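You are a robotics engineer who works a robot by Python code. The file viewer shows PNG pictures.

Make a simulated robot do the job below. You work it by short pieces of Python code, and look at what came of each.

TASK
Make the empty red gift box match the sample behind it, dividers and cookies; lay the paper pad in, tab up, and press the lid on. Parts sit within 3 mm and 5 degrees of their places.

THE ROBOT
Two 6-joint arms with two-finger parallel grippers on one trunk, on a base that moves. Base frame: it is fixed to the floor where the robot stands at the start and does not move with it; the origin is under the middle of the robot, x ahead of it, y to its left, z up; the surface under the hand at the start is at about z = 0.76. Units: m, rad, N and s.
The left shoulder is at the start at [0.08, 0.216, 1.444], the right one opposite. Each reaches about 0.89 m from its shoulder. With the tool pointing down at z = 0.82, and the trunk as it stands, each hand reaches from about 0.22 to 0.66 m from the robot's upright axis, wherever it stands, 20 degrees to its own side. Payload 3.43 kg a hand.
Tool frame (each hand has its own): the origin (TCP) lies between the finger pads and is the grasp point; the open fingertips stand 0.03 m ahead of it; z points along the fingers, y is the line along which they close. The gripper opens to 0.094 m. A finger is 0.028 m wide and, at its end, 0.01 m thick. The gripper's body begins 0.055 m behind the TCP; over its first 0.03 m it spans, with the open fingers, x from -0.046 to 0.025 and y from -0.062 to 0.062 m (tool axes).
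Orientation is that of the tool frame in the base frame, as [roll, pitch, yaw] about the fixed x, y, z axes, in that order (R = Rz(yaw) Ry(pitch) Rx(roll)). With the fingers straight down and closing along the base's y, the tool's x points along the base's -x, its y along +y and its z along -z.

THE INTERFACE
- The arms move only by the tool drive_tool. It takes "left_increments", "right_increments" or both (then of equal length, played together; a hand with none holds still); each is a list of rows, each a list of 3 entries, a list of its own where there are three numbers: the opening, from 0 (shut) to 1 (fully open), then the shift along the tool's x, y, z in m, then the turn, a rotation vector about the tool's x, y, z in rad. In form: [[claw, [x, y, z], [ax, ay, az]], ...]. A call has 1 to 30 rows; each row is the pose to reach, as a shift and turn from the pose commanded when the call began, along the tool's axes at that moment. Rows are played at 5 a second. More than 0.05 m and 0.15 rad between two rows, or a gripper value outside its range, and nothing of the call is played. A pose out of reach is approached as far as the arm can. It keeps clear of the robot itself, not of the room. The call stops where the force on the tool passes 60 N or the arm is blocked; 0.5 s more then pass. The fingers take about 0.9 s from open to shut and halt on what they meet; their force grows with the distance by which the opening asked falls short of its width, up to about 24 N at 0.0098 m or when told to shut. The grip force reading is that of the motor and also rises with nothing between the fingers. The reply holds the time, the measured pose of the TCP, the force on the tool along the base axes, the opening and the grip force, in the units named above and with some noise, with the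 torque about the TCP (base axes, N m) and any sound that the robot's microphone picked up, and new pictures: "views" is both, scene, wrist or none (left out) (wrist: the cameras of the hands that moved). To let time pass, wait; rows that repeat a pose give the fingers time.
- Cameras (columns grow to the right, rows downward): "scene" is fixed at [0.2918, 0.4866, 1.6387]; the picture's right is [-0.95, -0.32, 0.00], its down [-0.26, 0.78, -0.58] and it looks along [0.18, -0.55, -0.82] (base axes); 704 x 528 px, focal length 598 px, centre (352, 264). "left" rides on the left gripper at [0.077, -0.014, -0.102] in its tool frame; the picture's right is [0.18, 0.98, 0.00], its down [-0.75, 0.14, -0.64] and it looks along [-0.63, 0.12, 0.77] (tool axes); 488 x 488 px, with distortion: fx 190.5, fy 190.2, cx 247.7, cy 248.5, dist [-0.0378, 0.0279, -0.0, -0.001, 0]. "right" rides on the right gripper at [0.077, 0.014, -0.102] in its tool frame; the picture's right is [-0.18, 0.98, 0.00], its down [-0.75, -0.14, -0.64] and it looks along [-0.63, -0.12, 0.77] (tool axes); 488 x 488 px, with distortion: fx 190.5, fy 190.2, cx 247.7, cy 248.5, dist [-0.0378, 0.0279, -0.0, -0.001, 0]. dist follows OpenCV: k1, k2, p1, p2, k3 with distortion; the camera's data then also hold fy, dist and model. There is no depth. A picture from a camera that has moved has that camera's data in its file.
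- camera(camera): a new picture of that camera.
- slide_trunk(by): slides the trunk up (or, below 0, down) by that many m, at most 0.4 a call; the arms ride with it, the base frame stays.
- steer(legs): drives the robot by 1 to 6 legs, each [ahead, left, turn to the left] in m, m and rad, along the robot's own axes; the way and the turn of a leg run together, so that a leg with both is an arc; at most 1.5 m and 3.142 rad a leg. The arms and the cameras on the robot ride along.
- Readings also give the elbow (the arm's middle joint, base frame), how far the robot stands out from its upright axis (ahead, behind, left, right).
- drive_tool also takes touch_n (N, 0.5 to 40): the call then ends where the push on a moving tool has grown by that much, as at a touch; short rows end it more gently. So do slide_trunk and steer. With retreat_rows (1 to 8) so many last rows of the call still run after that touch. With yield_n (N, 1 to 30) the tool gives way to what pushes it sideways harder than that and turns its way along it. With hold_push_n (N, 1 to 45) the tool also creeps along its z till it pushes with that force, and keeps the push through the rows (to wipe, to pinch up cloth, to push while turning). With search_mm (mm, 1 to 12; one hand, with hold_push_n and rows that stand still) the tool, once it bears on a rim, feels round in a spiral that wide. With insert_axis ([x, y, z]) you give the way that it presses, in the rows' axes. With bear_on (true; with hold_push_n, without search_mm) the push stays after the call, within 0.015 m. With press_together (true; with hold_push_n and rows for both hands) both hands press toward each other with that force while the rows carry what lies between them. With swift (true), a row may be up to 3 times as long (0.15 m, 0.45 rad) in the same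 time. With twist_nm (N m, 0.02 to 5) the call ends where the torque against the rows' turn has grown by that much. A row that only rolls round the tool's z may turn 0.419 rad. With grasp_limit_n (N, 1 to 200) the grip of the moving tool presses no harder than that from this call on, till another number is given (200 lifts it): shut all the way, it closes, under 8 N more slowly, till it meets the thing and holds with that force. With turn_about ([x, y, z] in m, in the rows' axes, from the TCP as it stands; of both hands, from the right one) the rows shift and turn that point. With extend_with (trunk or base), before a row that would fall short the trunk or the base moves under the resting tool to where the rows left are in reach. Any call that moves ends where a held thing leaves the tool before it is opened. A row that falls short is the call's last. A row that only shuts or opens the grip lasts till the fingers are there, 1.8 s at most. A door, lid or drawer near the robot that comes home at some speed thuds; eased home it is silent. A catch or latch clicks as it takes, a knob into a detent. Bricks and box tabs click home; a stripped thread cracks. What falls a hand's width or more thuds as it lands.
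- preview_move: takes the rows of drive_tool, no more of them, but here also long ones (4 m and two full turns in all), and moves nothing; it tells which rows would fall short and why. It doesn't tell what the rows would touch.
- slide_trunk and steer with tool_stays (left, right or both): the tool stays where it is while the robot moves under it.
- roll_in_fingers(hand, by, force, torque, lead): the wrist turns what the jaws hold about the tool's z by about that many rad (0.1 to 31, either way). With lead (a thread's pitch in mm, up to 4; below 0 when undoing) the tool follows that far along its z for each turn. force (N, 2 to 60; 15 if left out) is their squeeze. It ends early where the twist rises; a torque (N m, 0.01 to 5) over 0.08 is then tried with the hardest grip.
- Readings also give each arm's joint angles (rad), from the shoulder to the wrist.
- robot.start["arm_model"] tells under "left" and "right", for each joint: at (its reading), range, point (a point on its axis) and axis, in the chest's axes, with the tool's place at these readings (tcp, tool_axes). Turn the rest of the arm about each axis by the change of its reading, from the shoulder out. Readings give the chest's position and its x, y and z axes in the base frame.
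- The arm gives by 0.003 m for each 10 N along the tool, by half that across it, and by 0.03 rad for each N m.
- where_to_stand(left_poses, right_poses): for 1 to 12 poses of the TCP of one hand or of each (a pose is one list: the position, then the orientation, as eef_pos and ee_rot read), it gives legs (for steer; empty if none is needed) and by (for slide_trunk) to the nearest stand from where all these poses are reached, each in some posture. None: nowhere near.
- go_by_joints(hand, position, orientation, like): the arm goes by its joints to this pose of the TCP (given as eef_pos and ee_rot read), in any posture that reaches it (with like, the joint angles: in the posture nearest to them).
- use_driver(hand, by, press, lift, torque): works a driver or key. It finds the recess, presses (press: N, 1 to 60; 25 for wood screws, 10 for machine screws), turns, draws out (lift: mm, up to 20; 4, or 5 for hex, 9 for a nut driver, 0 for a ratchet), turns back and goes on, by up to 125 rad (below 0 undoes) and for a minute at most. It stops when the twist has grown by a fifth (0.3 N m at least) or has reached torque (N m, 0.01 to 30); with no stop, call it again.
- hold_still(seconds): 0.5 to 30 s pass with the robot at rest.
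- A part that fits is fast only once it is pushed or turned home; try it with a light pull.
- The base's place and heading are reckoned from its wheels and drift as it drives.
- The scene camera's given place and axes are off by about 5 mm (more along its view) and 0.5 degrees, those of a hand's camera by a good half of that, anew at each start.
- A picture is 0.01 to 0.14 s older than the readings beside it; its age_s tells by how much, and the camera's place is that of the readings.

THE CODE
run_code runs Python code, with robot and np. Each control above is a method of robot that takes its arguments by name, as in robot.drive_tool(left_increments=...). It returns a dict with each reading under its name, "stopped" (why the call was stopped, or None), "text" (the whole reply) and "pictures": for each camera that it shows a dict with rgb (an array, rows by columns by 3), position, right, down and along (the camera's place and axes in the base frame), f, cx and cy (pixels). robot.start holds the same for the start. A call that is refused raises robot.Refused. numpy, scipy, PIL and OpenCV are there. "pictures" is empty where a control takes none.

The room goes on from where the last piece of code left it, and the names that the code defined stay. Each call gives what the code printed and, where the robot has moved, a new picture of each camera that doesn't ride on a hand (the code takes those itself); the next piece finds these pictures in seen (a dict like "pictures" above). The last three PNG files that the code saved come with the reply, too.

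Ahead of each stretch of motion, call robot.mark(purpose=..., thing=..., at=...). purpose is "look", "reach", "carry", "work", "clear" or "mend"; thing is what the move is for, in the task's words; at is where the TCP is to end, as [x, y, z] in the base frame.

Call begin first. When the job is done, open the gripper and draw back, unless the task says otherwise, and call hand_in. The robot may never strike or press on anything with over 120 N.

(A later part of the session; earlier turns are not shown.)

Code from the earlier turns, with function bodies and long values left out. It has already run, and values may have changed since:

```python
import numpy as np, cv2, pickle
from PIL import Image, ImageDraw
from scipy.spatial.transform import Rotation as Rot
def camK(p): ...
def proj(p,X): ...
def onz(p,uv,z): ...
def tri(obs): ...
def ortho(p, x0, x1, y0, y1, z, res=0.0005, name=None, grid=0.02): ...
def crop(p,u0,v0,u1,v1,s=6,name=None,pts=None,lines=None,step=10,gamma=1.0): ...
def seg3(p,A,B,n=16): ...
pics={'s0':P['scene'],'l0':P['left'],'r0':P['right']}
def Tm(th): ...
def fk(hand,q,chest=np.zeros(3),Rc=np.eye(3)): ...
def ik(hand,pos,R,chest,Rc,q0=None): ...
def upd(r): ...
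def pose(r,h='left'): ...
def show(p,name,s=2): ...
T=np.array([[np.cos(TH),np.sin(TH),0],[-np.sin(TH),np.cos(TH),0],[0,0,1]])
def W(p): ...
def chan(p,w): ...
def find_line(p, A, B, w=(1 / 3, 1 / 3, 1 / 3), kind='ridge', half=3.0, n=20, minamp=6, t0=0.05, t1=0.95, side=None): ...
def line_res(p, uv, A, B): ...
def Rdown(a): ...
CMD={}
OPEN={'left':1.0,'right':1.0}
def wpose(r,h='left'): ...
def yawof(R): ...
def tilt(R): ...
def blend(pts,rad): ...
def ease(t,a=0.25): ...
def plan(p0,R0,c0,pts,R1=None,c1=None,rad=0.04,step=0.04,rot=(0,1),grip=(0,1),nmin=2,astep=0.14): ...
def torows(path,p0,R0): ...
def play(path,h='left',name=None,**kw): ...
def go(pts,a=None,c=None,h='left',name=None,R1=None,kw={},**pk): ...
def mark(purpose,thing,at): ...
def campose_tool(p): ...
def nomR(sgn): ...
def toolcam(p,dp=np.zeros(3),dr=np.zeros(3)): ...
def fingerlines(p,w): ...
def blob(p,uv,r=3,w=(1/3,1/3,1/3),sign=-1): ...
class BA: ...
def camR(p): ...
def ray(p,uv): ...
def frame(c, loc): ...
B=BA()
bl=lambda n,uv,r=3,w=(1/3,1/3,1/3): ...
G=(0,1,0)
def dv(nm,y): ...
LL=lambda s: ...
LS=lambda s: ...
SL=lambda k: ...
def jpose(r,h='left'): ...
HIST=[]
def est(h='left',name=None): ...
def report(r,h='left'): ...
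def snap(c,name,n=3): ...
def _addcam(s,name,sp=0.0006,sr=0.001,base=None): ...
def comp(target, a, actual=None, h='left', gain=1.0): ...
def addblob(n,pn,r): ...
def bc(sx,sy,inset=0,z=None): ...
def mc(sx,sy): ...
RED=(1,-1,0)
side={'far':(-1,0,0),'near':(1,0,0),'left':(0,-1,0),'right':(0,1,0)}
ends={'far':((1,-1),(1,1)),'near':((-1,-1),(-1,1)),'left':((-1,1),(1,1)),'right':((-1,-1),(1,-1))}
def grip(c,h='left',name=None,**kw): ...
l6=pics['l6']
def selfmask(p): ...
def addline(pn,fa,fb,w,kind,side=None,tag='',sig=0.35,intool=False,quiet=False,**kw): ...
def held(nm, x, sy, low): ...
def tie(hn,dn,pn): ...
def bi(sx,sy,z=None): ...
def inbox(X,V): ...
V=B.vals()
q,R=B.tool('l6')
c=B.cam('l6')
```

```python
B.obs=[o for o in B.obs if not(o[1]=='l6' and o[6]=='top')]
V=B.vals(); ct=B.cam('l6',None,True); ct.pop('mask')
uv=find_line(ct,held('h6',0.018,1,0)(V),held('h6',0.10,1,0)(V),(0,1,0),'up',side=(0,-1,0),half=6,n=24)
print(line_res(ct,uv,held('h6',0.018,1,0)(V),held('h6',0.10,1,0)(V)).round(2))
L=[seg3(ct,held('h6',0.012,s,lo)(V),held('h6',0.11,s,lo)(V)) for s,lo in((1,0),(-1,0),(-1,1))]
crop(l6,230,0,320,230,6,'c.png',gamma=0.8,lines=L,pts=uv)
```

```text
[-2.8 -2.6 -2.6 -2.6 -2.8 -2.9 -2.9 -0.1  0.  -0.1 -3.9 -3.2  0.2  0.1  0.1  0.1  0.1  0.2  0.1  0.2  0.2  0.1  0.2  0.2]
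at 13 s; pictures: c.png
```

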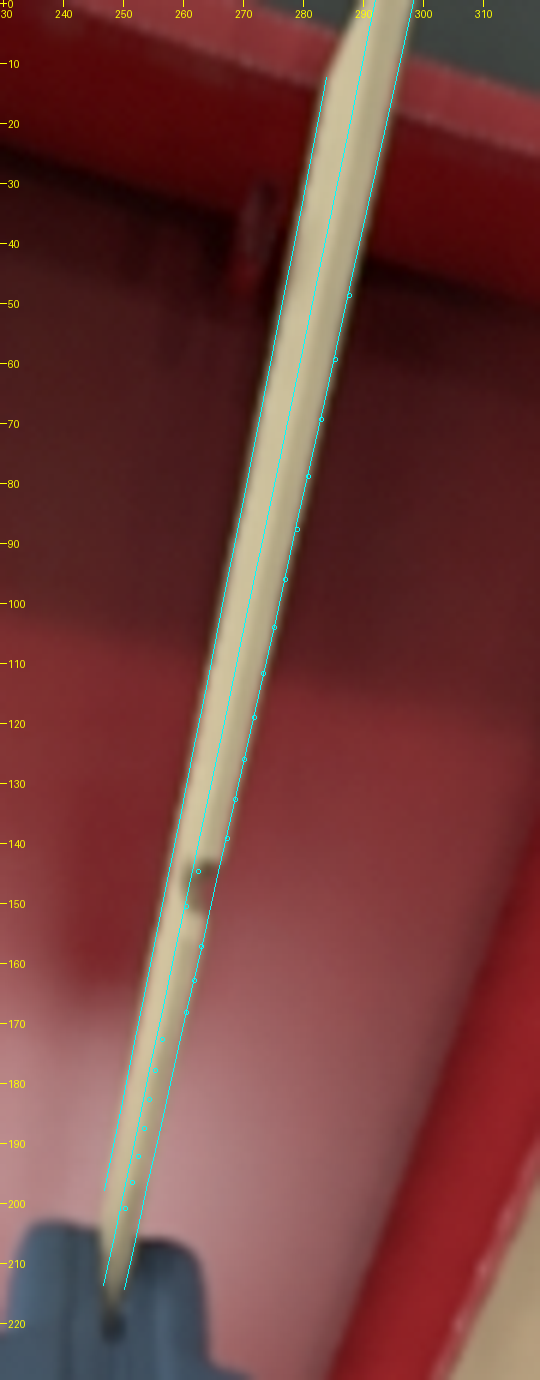

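```python
GOLD=(-0.65,1,0)
addline('l6',held('h6',0.018,1,0),held('h6',0.10,1,0),GOLD,'up',(0,-1,0),'top',intool=True,half=2,n=24)
B.solve(verbose=False); B.show('box','dth','h6','mount_left')
def want(hn,pn,bx,by,zbot,ang):
    # tool pose that puts the held divider's bottom middle at box coords bx,by,zbot, its length along box angle ang
    V=B.vals(); a=ang+np.degrees(V['box'][2]); d=V[hn]
    Rd=Rot.from_rotvec([0,-d[2],d[4]]).as_matrix(); R=Rdown(a)@Rd.T
    return frame(V['box'],[bx,by,zbot])-R@held(hn,0,0,1)(V),R
def status(hn,pn,half):
    V=B.vals(); q,R=B.tool(pn)
    for s in(1,-1): print('  bottom end',s,(inbox(q+R@held(hn,s*half,0,1)(V),V)*1000).round(1))
status('h6','l6',0.11)
tp,tR=want('h6','l6',0.028,0,0.786,90); pc,Rc_=comp(tp,tR,B.tool('l6')); print(tp,yawof(tR),pc,yawof(Rc_),tilt(Rc_))
r=go([[pc[0],pc[1],0.858],pc],R1=Rc_,rad=0.003,step=0.005,rot=(0,0.2),name='l7',kw=dict(touch_n=2.5))
show(pics['l7'],'a.png',3)
```

```text
l6 top 20 0.06 0.25
box [433.6 285.5   2.6] +- [0.5 0.6 2. ]
dth [ 2.5 25.9] +- [0.2 1.8]
h6 [ 1.1 18.  -0.4  0.   0.2] +- [0.6 1.3 2.9 0.2 1. ]
mount_left [ 3.   0.7  0.3 -0.2 -1.5 -2.8] +- [0.6 0.3 1.2 1.4 1.7 1.7]
  bottom end 1 [ 27.2 110.7 816.3]
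  bottom end -1 [  26.9 -109.3  816.6]
[0.4616 0.2845 0.83  ] 90.16047216316382 [0.4633 0.2842 0.8296] 90.22399492009342 [-0.0271  0.065 ]
t=14.1 stop=stopped in row 4 (left hand): the force on the tool changed by as much as was asked; the commanded pose now lies on the row's line, as far along as the tool got pos=[0.4622 0.2829 0.8528] J=[0.462  0.2841 0.8541] yaw=90.07 tilt=[-0.01  0.01] | cmd=[0.4622 0.2829 0.8528] 90.09 [-0.03  0.06]
    F=[ 0.   0.  -0.5] M=[ 0.05  0.02 -0.01] open=0.0014 gf=24.3
    ["stopped in row 4 (left hand): the force on the tool changed by as much as was asked; the commanded pose now lies on the row's line, as far along as the tool got"]
at 14 s; pictures: scene, a.png
```

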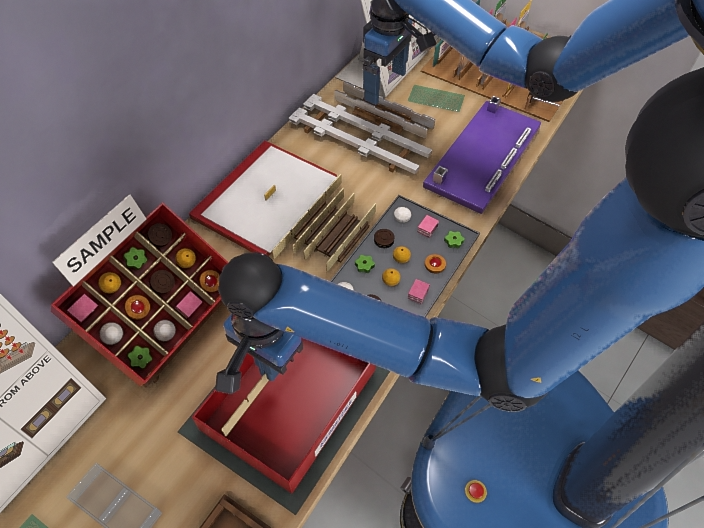

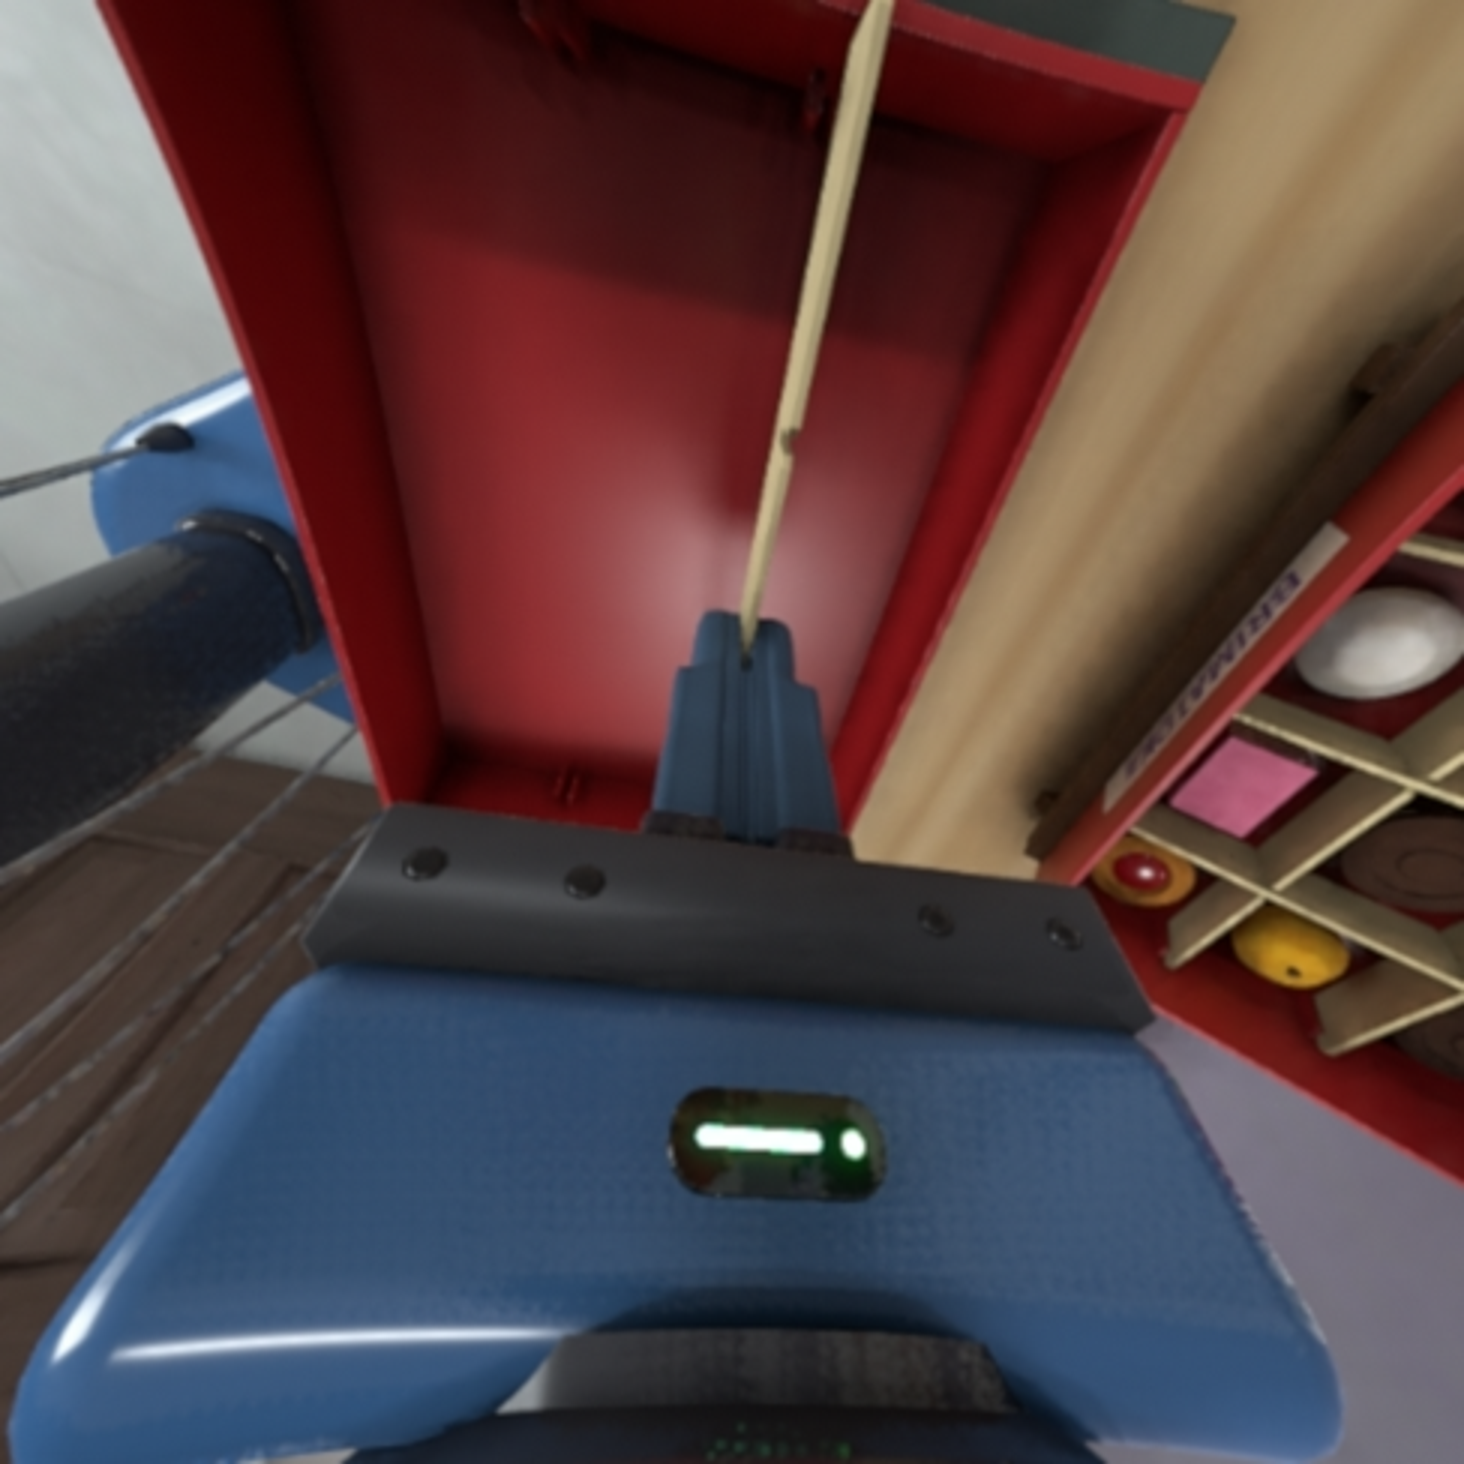

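```python
l7=pics['l7']; l7['mask']=selfmask(l7); B.addcam('l7')
def boxlines(pn,half=4,quiet=True,sides=('far','near','left','right')):
    for sd in sides: addline(pn,bc(*ends[sd][0]),bc(*ends[sd][1]),RED,'up',side[sd],'rim'+sd,half=half,n=30,t0=0.01,t1=0.99,quiet=quiet)
boxlines('l7',quiet=False,sides=('far','near','left'))
addline('l7',bi(0.45,1),bi(0.97,1),(0,1,0),'dn',(0,-1,0),'innerleft',half=3,n=12,minamp=3)
addline('l7',bi(-1,-0.8,'zf'),bi(-1,0.5,'zf'),(0,1,0),'up',(1,0,0),'floornear',half=3,n=20,minamp=2)
addline('l7',bi(1,-0.5,'zf'),bi(1,0.5,'zf'),(0,1,0),'up',(-1,0,0),'floorfar',half=3,n=20,minamp=2)
B.pt('l7',lambda V:V['sYel'],blob(l7,(431,323.5),3.5,G),0.4,tag='sYel')
B.solve(); B.show('box','bdim','d_l7'); print(B.tool('l7')[0]); status('h6','l7',0.11)
a=crop(l6,255,0,315,50,12,gamma=0.6); b=crop(l7,255,0,315,50,12,gamma=0.6)
a2=crop(l6,235,125,295,175,12,gamma=0.8); b2=crop(l7,235,125,295,175,12,gamma=0.8)
I=Image.new('RGB',(1440,1200)); I.paste(a,(0,0)); I.paste(b,(720,0)); I.paste(a2,(0,600)); I.paste(b2,(720,600)); I.save('a.png')
s4=snap('scene','s4',6); crop(s4,180,340,320,460,8,'b.png',gamma=0.8)
```

```text
l7 rimfar 21 -0.39 0.12
l7 rimnear 22 -0.09 0.36
l7 rimleft 8 0.10 0.07
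l7 innerleft 12 -0.12 0.12
l7 floornear 20 -0.09 0.07
l7 floorfar 19 -0.26 0.06
  res l3 lidFR 2 mean -0.22 rms 0.63 [-0.8  0.4]
  res l2 lidNL 2 mean 0.97 rms 1.21 [0.2 1.7]
  res r0 L2_1 2 mean 0.57 rms 0.88 [ 1.2 -0.1]
  res r0 L2_2 2 mean 0.49 rms 0.74 [ 1.  -0.1]
  res l0 boxc 2 mean -0.49 rms 0.66 [-0.  -0.9]
  res l0 boxc 2 mean 0.62 rms 0.70 [1.  0.3]
  res s3 boxc 2 mean 0.60 rms 0.61 [0.7 0.5]
  res l6 fc 2 mean 0.13 rms 0.80 [ 0.9 -0.7]
box [433.6 285.6   2.2] +- [0.4 0.5 1.8]
bdim [ 86.3 114.1 810.6] +- [0.2 0.2 1.4]
d_l7 [ 0.1 -0.   0.2  0.  -0.2  0.5] +- [0.4 0.4 0.4 0.9 0.9 0.8]
[0.4625 0.2839 0.8539]
  bottom end 1 [ 29.  109.4 810. ]
  bottom end -1 [  28.8 -110.6  809.9]
at 14 s; pictures: a.png, b.png
```

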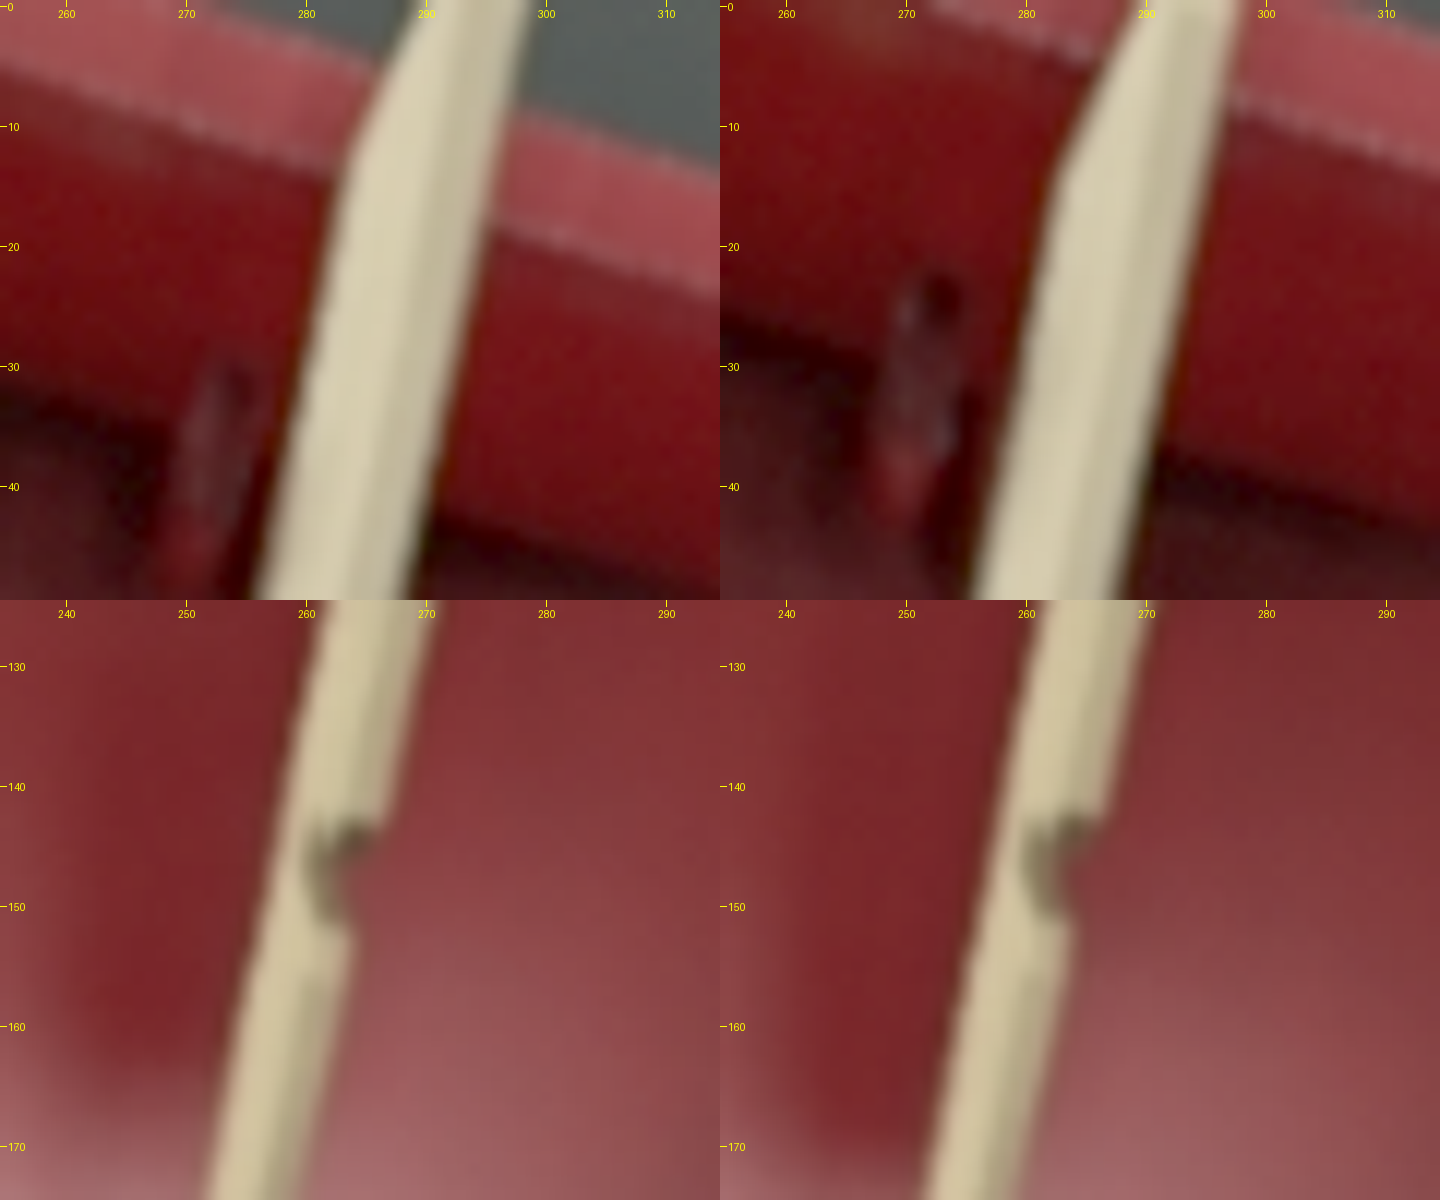

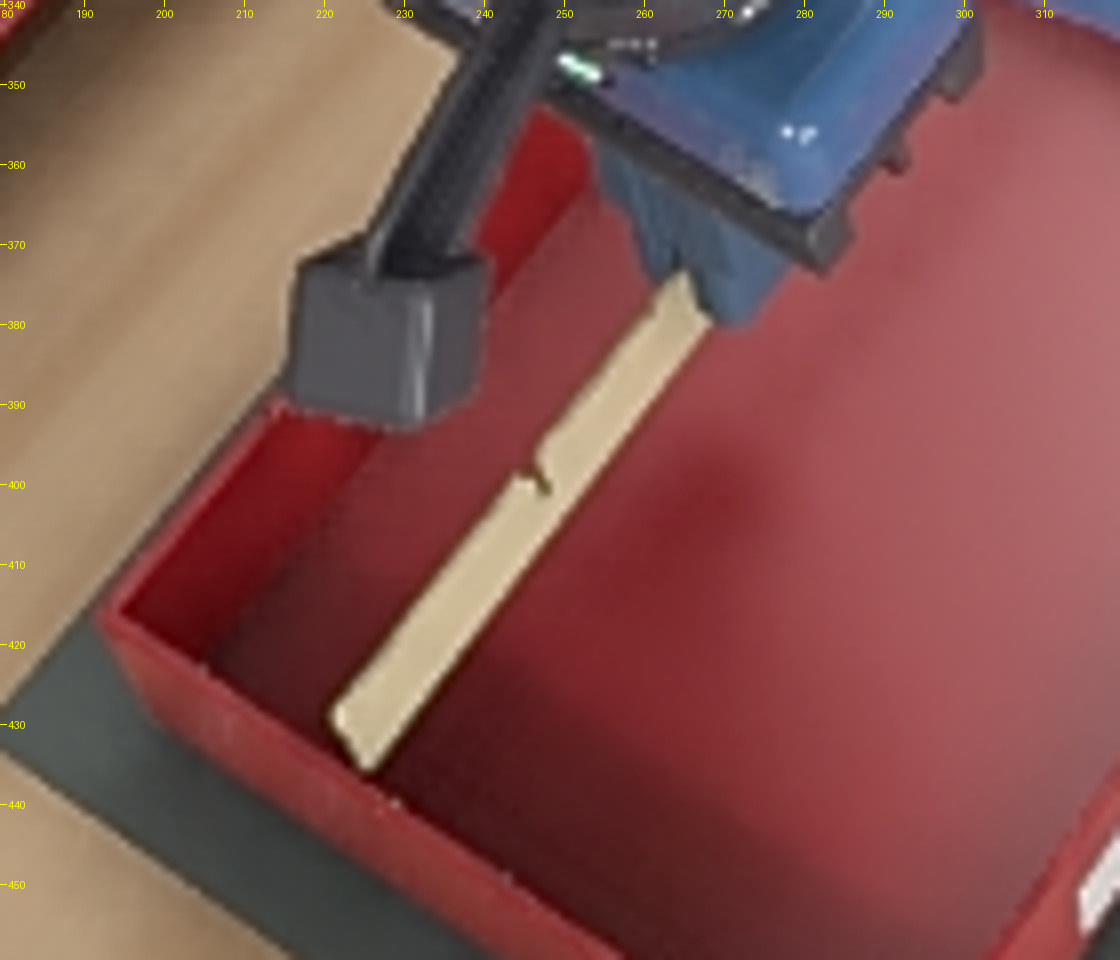

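```python
def play(path,h='left',name=None,**kw):
    p0,R0=CMD[h]; c0=OPEN[h]
    r=upd(robot.drive_tool(**{h+'_increments':torows(path,p0,R0)},**kw))
    if r['stopped'] is None and not any(k in kw for k in('hold_push_n','yield_n')): CMD[h]=(path[-1][0].copy(),path[-1][1].copy()); OPEN[h]=path[-1][2]
    elif r['stopped'] is not None and "on the row's line" in r['stopped']:
        p,R=est(h); p=p-OFF[h]; full=[(p0,R0,c0)]+list(path); best=None
        for (a,Ra,ca),(b,Rb,cb) in zip(full[:-1],full[1:]):
            t=np.clip((p-a)@(b-a)/max((b-a)@(b-a),1e-12),0,1); X=a+t*(b-a); d=np.linalg.norm(X-p)
            if best is None or d<best[0]: best=(d,X,Ra@Rot.from_rotvec(t*Rot.from_matrix(Ra.T@Rb).as_rotvec()).as_matrix(),cb)
        CMD[h]=(best[1],best[2]); OPEN[h]=best[3]
    else:
        p,R=est(h); CMD[h]=(p-OFF[h],R); OPEN[h]=path[-1][2]
    report(r,h)
    if name:
        snap(h,name); pics[name]['cmd']=CMD[h]; pics[name]['mask']=selfmask(pics[name]) if h=='left' else np.zeros((488,488),np.uint8)
    return r
OFF={'left':np.array([-0.001,0.0,0.0]),'right':np.zeros(3)}
CMD['left']=(np.array([pc[0],pc[1],0.8537]),Rc_)
B.addcam('s4')
B.add('h7',B.vals()['h6'],[0.001,0.002,0.03,0.0002,0.001])
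addline('l7',held('h7',0.018,1,0),held('h7',0.10,1,0),GOLD,'up',(0,-1,0),'top',intool=True,half=2,n=24)
addline('l7',held('h7',0.022,-1,1),held('h7',0.105,-1,1),GOLD,'up',(0,1,0),'bot',intool=True,half=2,n=24)
B.pt('l7',held('h7',SL(1),0,0),(263.2,147.3),0.5,True,'slot'); B.pt('l7',held('h7',LL(1),-1,1),(282.7,14.5),1.0,True,'corner')
def hw(hn,pn,*a):
    def f(V):
        q,R=B.tool(pn,V); return q+R@held(hn,*a)(V)
    return f
addline('s4',hw('h7','l7',0.02,1,0),hw('h7','l7',0.105,1,0),GOLD,'up',(-1,0,0),'top',half=2.5,n=20)
addline('s4',hw('h7','l7',0.02,-1,1),hw('h7','l7',0.105,-1,1),GOLD,'up',(1,0,0),'bot',half=2.5,n=20)
B.pt('s4',hw('h7','l7',LL(1),-1,1),(225.5,436.3),0.6,tag='c1'); B.pt('s4',hw('h7','l7',LL(1),1,0),(220.2,428.7),0.6,tag='c2')
def stay(a,b):
    B.obs.append(('f','l7',lambda V,p,uv:np.array([(V[a][0]-V[b][0]-0.006*(V[a][2]-V[b][2])),V[a][1]-V[b][1]])*1000,None,0.3,False,'stay'))
stay('h7','h6')
B.solve(); B.show('box','bdim','wall','len','dth','h6','h7','zf'); status('h7','l7',B.vals()['len'][0]/2)
```

```text
l7 top 21 -0.36 0.21
l7 bot 24 -0.31 0.19
s4 top 19 -0.25 0.09
s4 bot 20 -0.26 0.19
  res l3 lidFR 2 mean -0.22 rms 0.62 [-0.8  0.4]
  res l2 lidNL 2 mean 0.96 rms 1.21 [0.2 1.7]
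  res r0 L2_1 2 mean 0.56 rms 0.87 [ 1.2 -0.1]
  res r0 L2_2 2 mean 0.49 rms 0.74 [ 1.  -0.1]
  res s3 boxc 2 mean 0.32 rms 0.61 [-0.2  0.8]
  res l0 boxc 2 mean -0.49 rms 0.67 [-0.  -0.9]
  res l0 boxc 2 mean 0.62 rms 0.70 [1.  0.3]
  res l6 fc 2 mean 0.13 rms 0.81 [ 0.9 -0.7]
box [433.6 285.5   2.3] +- [0.4 0.5 1.6]
bdim [ 86.3 114.  810.7] +- [0.2 0.2 1.2]
wall [2.8] +- [0.]
len [220.  165.9  55.9] +- [0.9 0.7 0.3]
dth [ 2.5 26.3] +- [0.2 1. ]
h6 [ 1.1 18.1 -0.5  0.1  0.3] +- [0.5 1.1 2.9 0.2 0.9]
h7 [ 1.2 18.1 12.2 -0.   0.2] +- [0.5 1.1 7.1 0.2 0.9]
zf [763.4] +- [1.3]
  bottom end 1 [ 29.  109.1 808.2]
  bottom end -1 [  28.8 -110.8  810.8]
at 14 s; pictures: none, as the robot has not moved
```

```python
tp,tR=want('h7','l7',0.028,0.0003,0.785,90)
pc=tp-OFF['left']; pc[1]=CMD['left'][0][1]+(tp[1]-B.tool('l7')[0][1])
Rc_=Rot.from_rotvec([0,0,np.radians(0.13)]).as_matrix()@tR
print(tp,pc,CMD['left'][0],yawof(Rc_),tilt(Rc_))
mark('mend','long divider',tp)
path=[(np.array([pc[0],pc[1],0.8555]),Rc_,0.0),(np.array([pc[0],pc[1],0.8550]),Rc_,0.0)]+[(np.array([pc[0],pc[1],z]),Rc_,0.0) for z in np.r_[0.853,np.linspace(0.850,pc[2]+0.002,5),pc[2]]]
r=play(path,name='l8',touch_n=2.5)
l8=pics['l8']; crop(l8,200,0,400,100,7,'a.png',gamma=0.5)
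```

```text
[0.4616 0.2844 0.8294] [0.4626 0.2848 0.8294] [0.4633 0.2842 0.8537] 90.27365984654664 [-0.0033  0.7015]
t=15.6 stop=stopped in row 5 (left hand): the force on the tool changed by as much as was asked; the commanded pose now lies on the row's line, as far along as the tool got pos=[0.4616 0.2819 0.8539] J=[0.4613 0.283  0.8535] yaw=90.10 tilt=[0.17 0.58] | cmd=[0.4633 0.2842 0.8537] 90.22 [-0.03  0.06]
    F=[-0.1  0.2  0.9] M=[-0.03  0.   -0.05] open=0.0014 gf=23.8
    ["stopped in row 5 (left hand): the force on the tool changed by as much as was asked; the commanded pose now lies on the row's line, as far along as the tool got"]
at 16 s; pictures: scene, a.png
```

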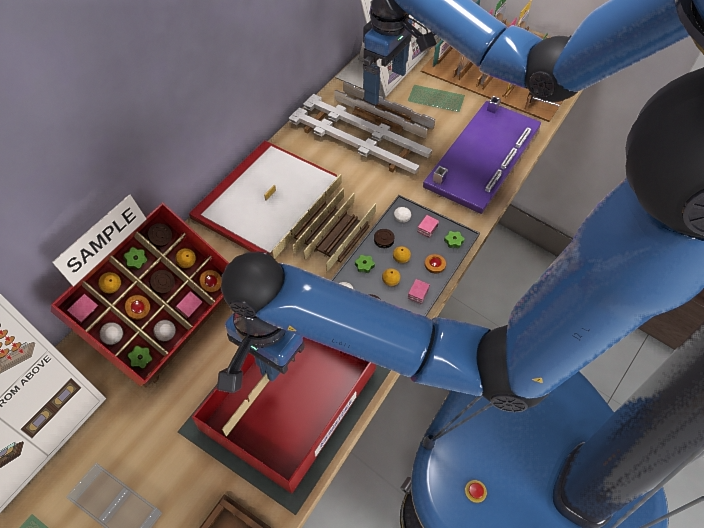

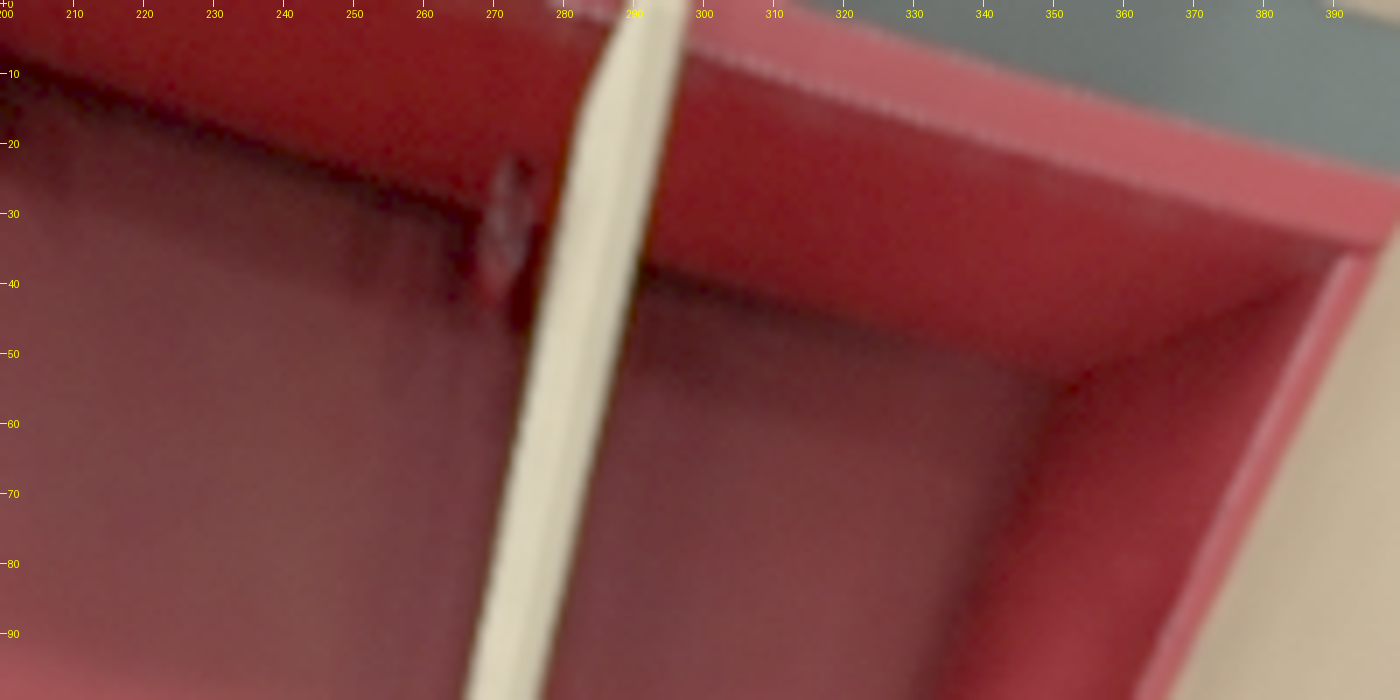

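```python
CMD['left']=(np.array([pc[0],pc[1],0.8535]),Rc_); HIST[-1]=(HIST[-1][0],HIST[-1][1],CMD['left'])
for h,r_,c_ in HIST:
    qm=np.array(r_['left_joint angles']); Rch=np.array(r_['chest axes']).T
    q,e=ik('left',T.T@c_[0],T.T@c_[1],np.array(r_['chest position']),Rch,qm)
    print(r_['time'],r_['chest position'],qm,((qm-q)*1000).round(1),(jpose(r_)[0]-c_[0])*1000)
B.addcam('l8'); boxlines('l8',quiet=False,sides=('far','near','left'))
def boxinner(pn,quiet=True):
    addline(pn,bi(0.45,1),bi(0.97,1),(0,1,0),'dn',(0,-1,0),'innerleft',half=3,n=12,minamp=3,quiet=quiet)
    addline(pn,bi(-1,-0.8,'zf'),bi(-1,0.5,'zf'),(0,1,0),'up',(1,0,0),'floornear',half=3,n=20,minamp=2,quiet=quiet)
    addline(pn,bi(1,-0.5,'zf'),bi(1,0.5,'zf'),(0,1,0),'up',(-1,0,0),'floorfar',half=3,n=20,minamp=2,quiet=quiet)
boxinner('l8')
B.pt('l8',lambda V:V['sYel'],blob(l8,proj(B.cam('l8'),B.vals()['sYel']),3.5,G),0.4,tag='sYel')
B.solve(['d_l8']); B.show('d_l8'); print(B.tool('l8')[0]); status('h7','l8',0.11)
a=crop(l7,255,0,315,50,12,gamma=0.6); b=crop(l8,255,0,315,50,12,gamma=0.6)
I=Image.new('RGB',(1440,600)); I.paste(a,(0,0)); I.paste(b,(720,0)); I.save('a.png')
```

```text
8.8 [0.0146, -0.0544, 1.3633] [-0.408  0.333  0.     1.285  0.    -1.613 -1.154] [-1.4 -6.1  0.   8.8  0.   0.2 -1.4] [-1.518  -0.065  -0.0861]
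9.6 [0.0146, -0.0545, 1.3633] [-0.408  0.335  0.     1.285  0.    -1.614 -1.155] [-1.5 -3.9  0.   8.5  0.  -0.7 -2.3] [-0.6616 -0.5271  0.8607]
12.8 [0.0147, -0.0545, 1.3633] [ 0.333  0.059  0.     1.822  0.002 -1.881 -1.897] [ 3.4 -3.6  0.   6.3  1.9 -2.7 -4.7] [-1.6639  0.3648  0.6526]
14.1 [0.0148, -0.0546, 1.3632] [ 0.328  0.058  0.     1.803  0.    -1.861 -1.892] [ 3.7  1.   0.   3.1  1.  -3.9 -3.7] [-0.223   1.1819  1.3398]
15.6 [0.0146, -0.0545, 1.3632] [ 0.321  0.052  0.     1.808 -0.009 -1.854 -1.887] [-1.8 -6.2  0.   7.5  3.1  1.  -0.3] [-1.3332 -1.7928  0.0369]
l8 rimfar 21 -0.10 0.11
l8 rimnear 22 -0.45 0.21
l8 rimleft 7 -1.01 0.03
d_l8 [ 0.2 -0.2 -0.2  0.1  0.   0.2] +- [0.1 0.1 0.1 0.9 0.8 0.7]
[0.4618 0.2828 0.8532]
  bottom end 1 [ 28.3 108.6 808.5]
  bottom end -1 [  28.2 -111.4  809. ]
at 16 s; pictures: a.png
```

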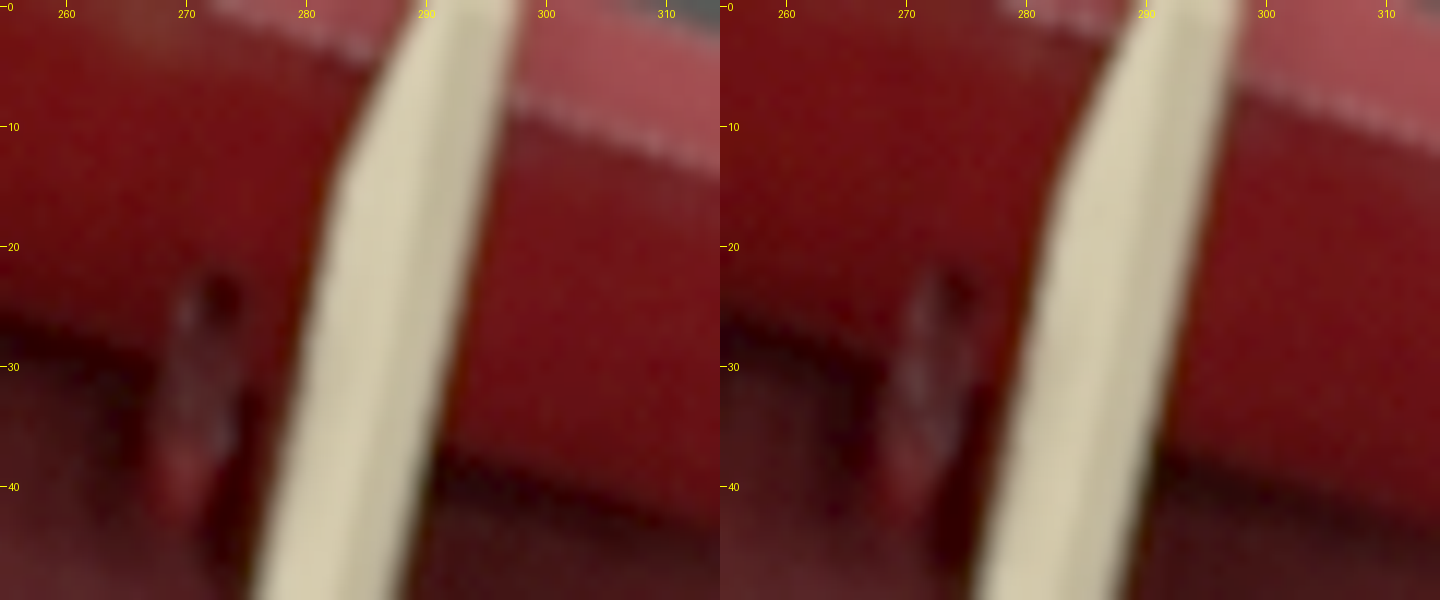

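```python
def play(path,h='left',name=None,**kw):
    p0,R0=CMD[h]; c0=OPEN[h]
    r=upd(robot.drive_tool(**{h+'_increments':torows(path,p0,R0)},**kw))
    if r['stopped'] is None and not any(k in kw for k in('hold_push_n','yield_n')): CMD[h]=(path[-1][0].copy(),path[-1][1].copy()); OPEN[h]=path[-1][2]
    elif r['stopped'] is not None and "on the row's line" in r['stopped']:
        import re
        k=int(re.search(r'row (\d+)',r['stopped']).group(1))
        p,R=est(h); p=p-OFF[h]; full=([(p0,R0,c0)]+list(path))[max(0,k-3):k+1]; best=None
        for (a,Ra,ca),(b,Rb,cb) in zip(full[:-1],full[1:]):
            t=np.clip((p-a)@(b-a)/max((b-a)@(b-a),1e-12),0,1); X=a+t*(b-a); d=np.linalg.norm(X-p)
            if best is None or d<best[0]: best=(d,X,Ra@Rot.from_rotvec(t*Rot.from_matrix(Ra.T@Rb).as_rotvec()).as_matrix(),cb)
        CMD[h]=(best[1],best[2]); OPEN[h]=best[3]
    else:
        p,R=est(h); CMD[h]=(p-OFF[h],R); OPEN[h]=path[-1][2]
    report(r,h)
    if name:
        snap(h,name); pics[name]['cmd']=CMD[h]; pics[name]['mask']=selfmask(pics[name]) if h=='left' else np.zeros((488,488),np.uint8)
    return r
def locbox(pn,inner=True,extra=[]):
    B.addcam(pn); boxlines(pn)
    if inner: boxinner(pn)
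    B.solve(['d_'+pn]+extra); print(pn,'tool',B.tool(pn)[0],'d',(B.vals()['d_'+pn]*1000).round(1))
p=CMD['left'][0]
r=go([[p[0],p[1]+0.0004,0.857],[p[0]-0.0002,p[1]+0.0014,0.8575]],rad=0.002,step=0.003,name='l9')
locbox('l9'); status('h7','l9',0.11)
a=crop(l8,255,0,315,50,12,gamma=0.6); b=crop(pics['l9'],255,0,315,50,12,gamma=0.6)
I=Image.new('RGB',(1440,600)); I.paste(a,(0,0)); I.paste(b,(720,0)); I.save('a.png')
```

```text
t=16.2 stop=None pos=[0.4614 0.2849 0.8569] J=[0.4601 0.2846 0.8575] yaw=90.08 tilt=[0.16 0.63] | cmd=[0.4624 0.2862 0.8575] 90.27 [-0.   0.7]
    F=[-0.8  0.4 -0.7] M=[0.   0.02 0.02] open=0.0014 gf=24.0
l9 tool [0.4611 0.2845 0.8573] d [ 0.1 -0.  -0.1  0.2 -0.1  0.6]
  bottom end 1 [ 27.7 110.3 812.8]
  bottom end -1 [  27.5 -109.7  813. ]
at 16 s; pictures: scene, a.png
```

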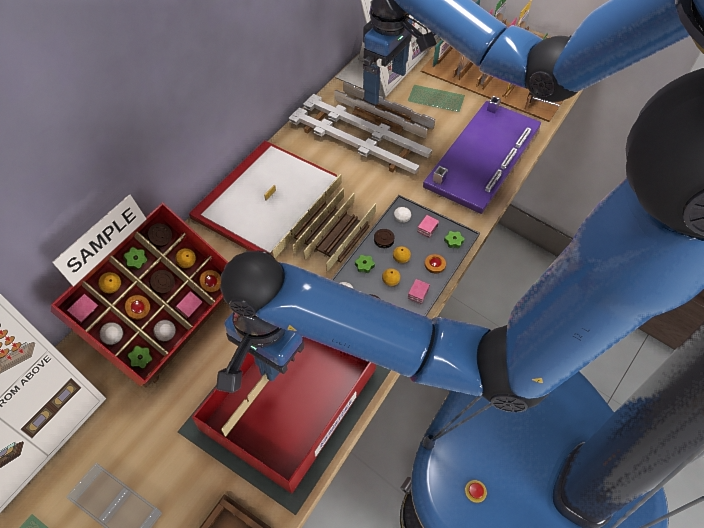

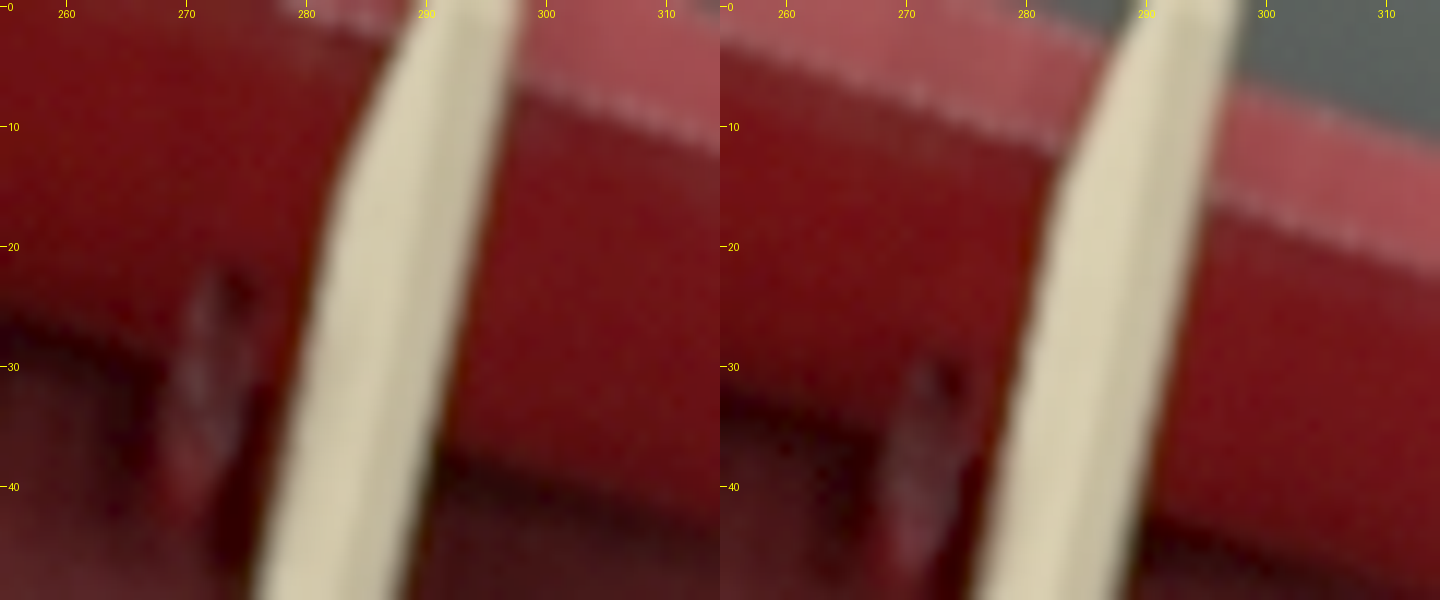

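```python
p=CMD['left'][0]
mark('carry','long divider',[0.4616,0.2845,0.808])
r=go([[p[0],p[1],0.8295]],step=0.005,name='l10',kw=dict(touch_n=2.5))
locbox('l10'); status('h7','l10',0.11)
crop(pics['l10'],200,0,400,100,7,'a.png',gamma=0.5)
```

```text
t=18.2 stop=None pos=[0.4609 0.2836 0.8292] J=[0.4615 0.285  0.8298] yaw=90.14 tilt=[0.26 0.67] | cmd=[0.4624 0.2862 0.8295] 90.27 [-0.   0.7]
    F=[0.6 0.  0.2] M=[ 0.03 -0.02 -0.01] open=0.0014 gf=23.5
l10 tool [0.4612 0.2849 0.8292] d [-0.3  0.3 -0.1 -0.1  0.2  0.4]
  bottom end 1 [ 27.8 110.8 784.7]
  bottom end -1 [  27.8 -109.2  784.8]
at 18 s; pictures: scene, a.png
```

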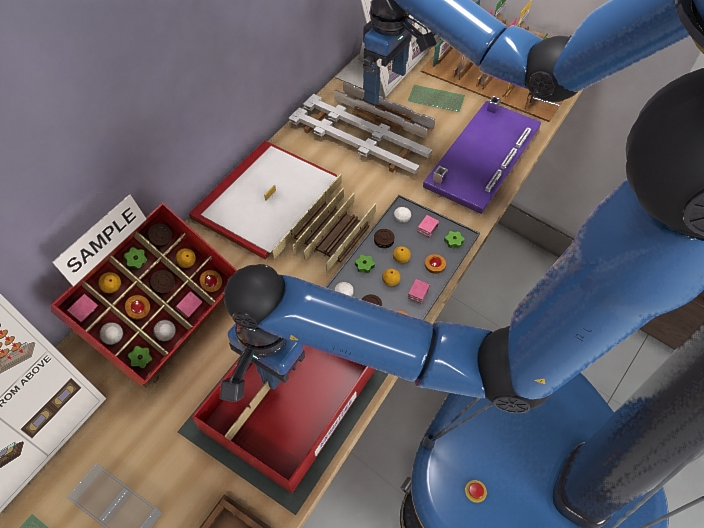

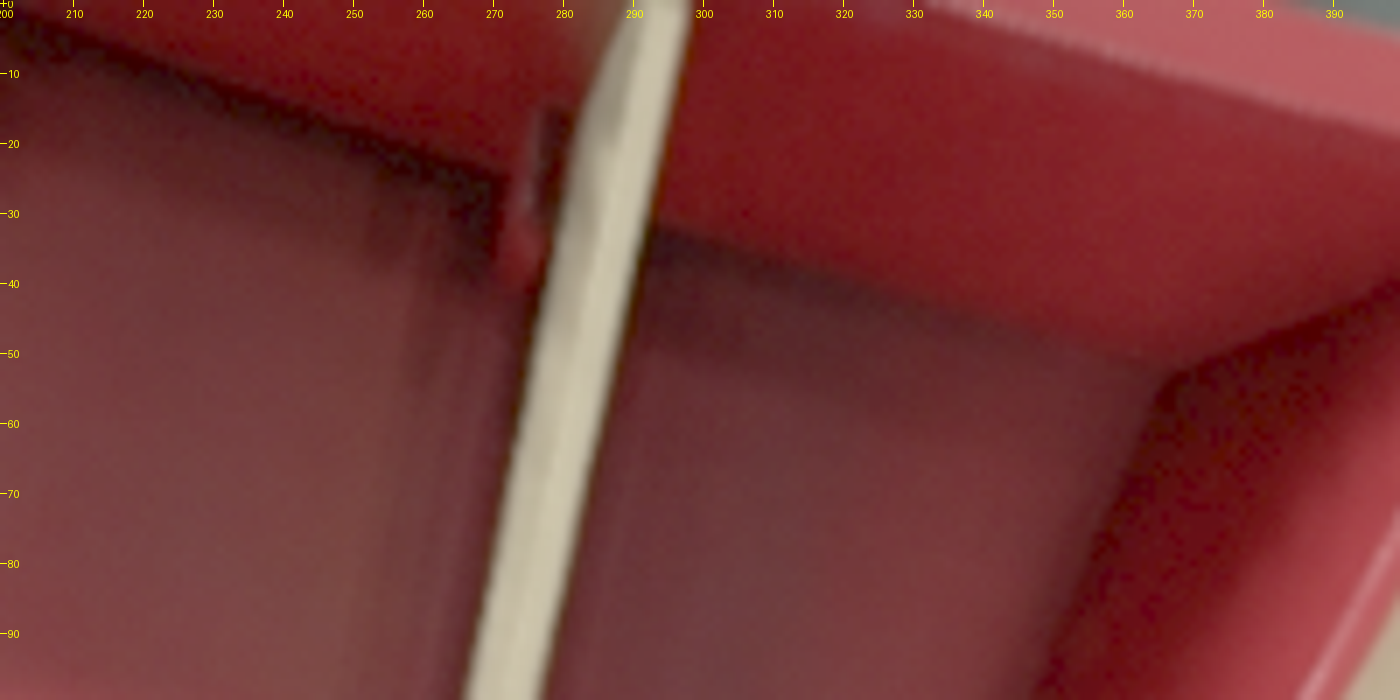

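```python
p=CMD['left'][0]
r=go([[p[0]+0.0003,p[1]-0.0003,0.827],[p[0]+0.0003,p[1]-0.0003,0.802]],rad=0.002,step=0.004,name='l11',kw=dict(touch_n=4))
locbox('l11'); status('h7','l11',0.11)
show(pics['l11'],'a.png',3)
```

```text
t=19.5 stop=stopped in row 4 (left hand): the force on the tool changed by as much as was asked; the commanded pose now lies on the row's line, as far along as the tool got pos=[0.4612 0.2838 0.828 ] J=[0.4618 0.2854 0.8274] yaw=90.14 tilt=[0.31 0.69] | cmd=[0.4626 0.286  0.8276] 90.27 [-0.   0.7]
    F=[-0.9  0.2  0.1] M=[ 0.02 -0.03  0.  ] open=0.0014 gf=23.7
    ["stopped in row 4 (left hand): the force on the tool changed by as much as was asked; the commanded pose now lies on the row's line, as far along as the tool got"]
l11 tool [0.4612 0.2848 0.8265] d [-0.3 -0.  -1.  -0.   0.1  0.3]
  bottom end 1 [ 27.8 110.7 782.1]
  bottom end -1 [  27.8 -109.3  782.1]
at 19 s; pictures: scene, a.png
```

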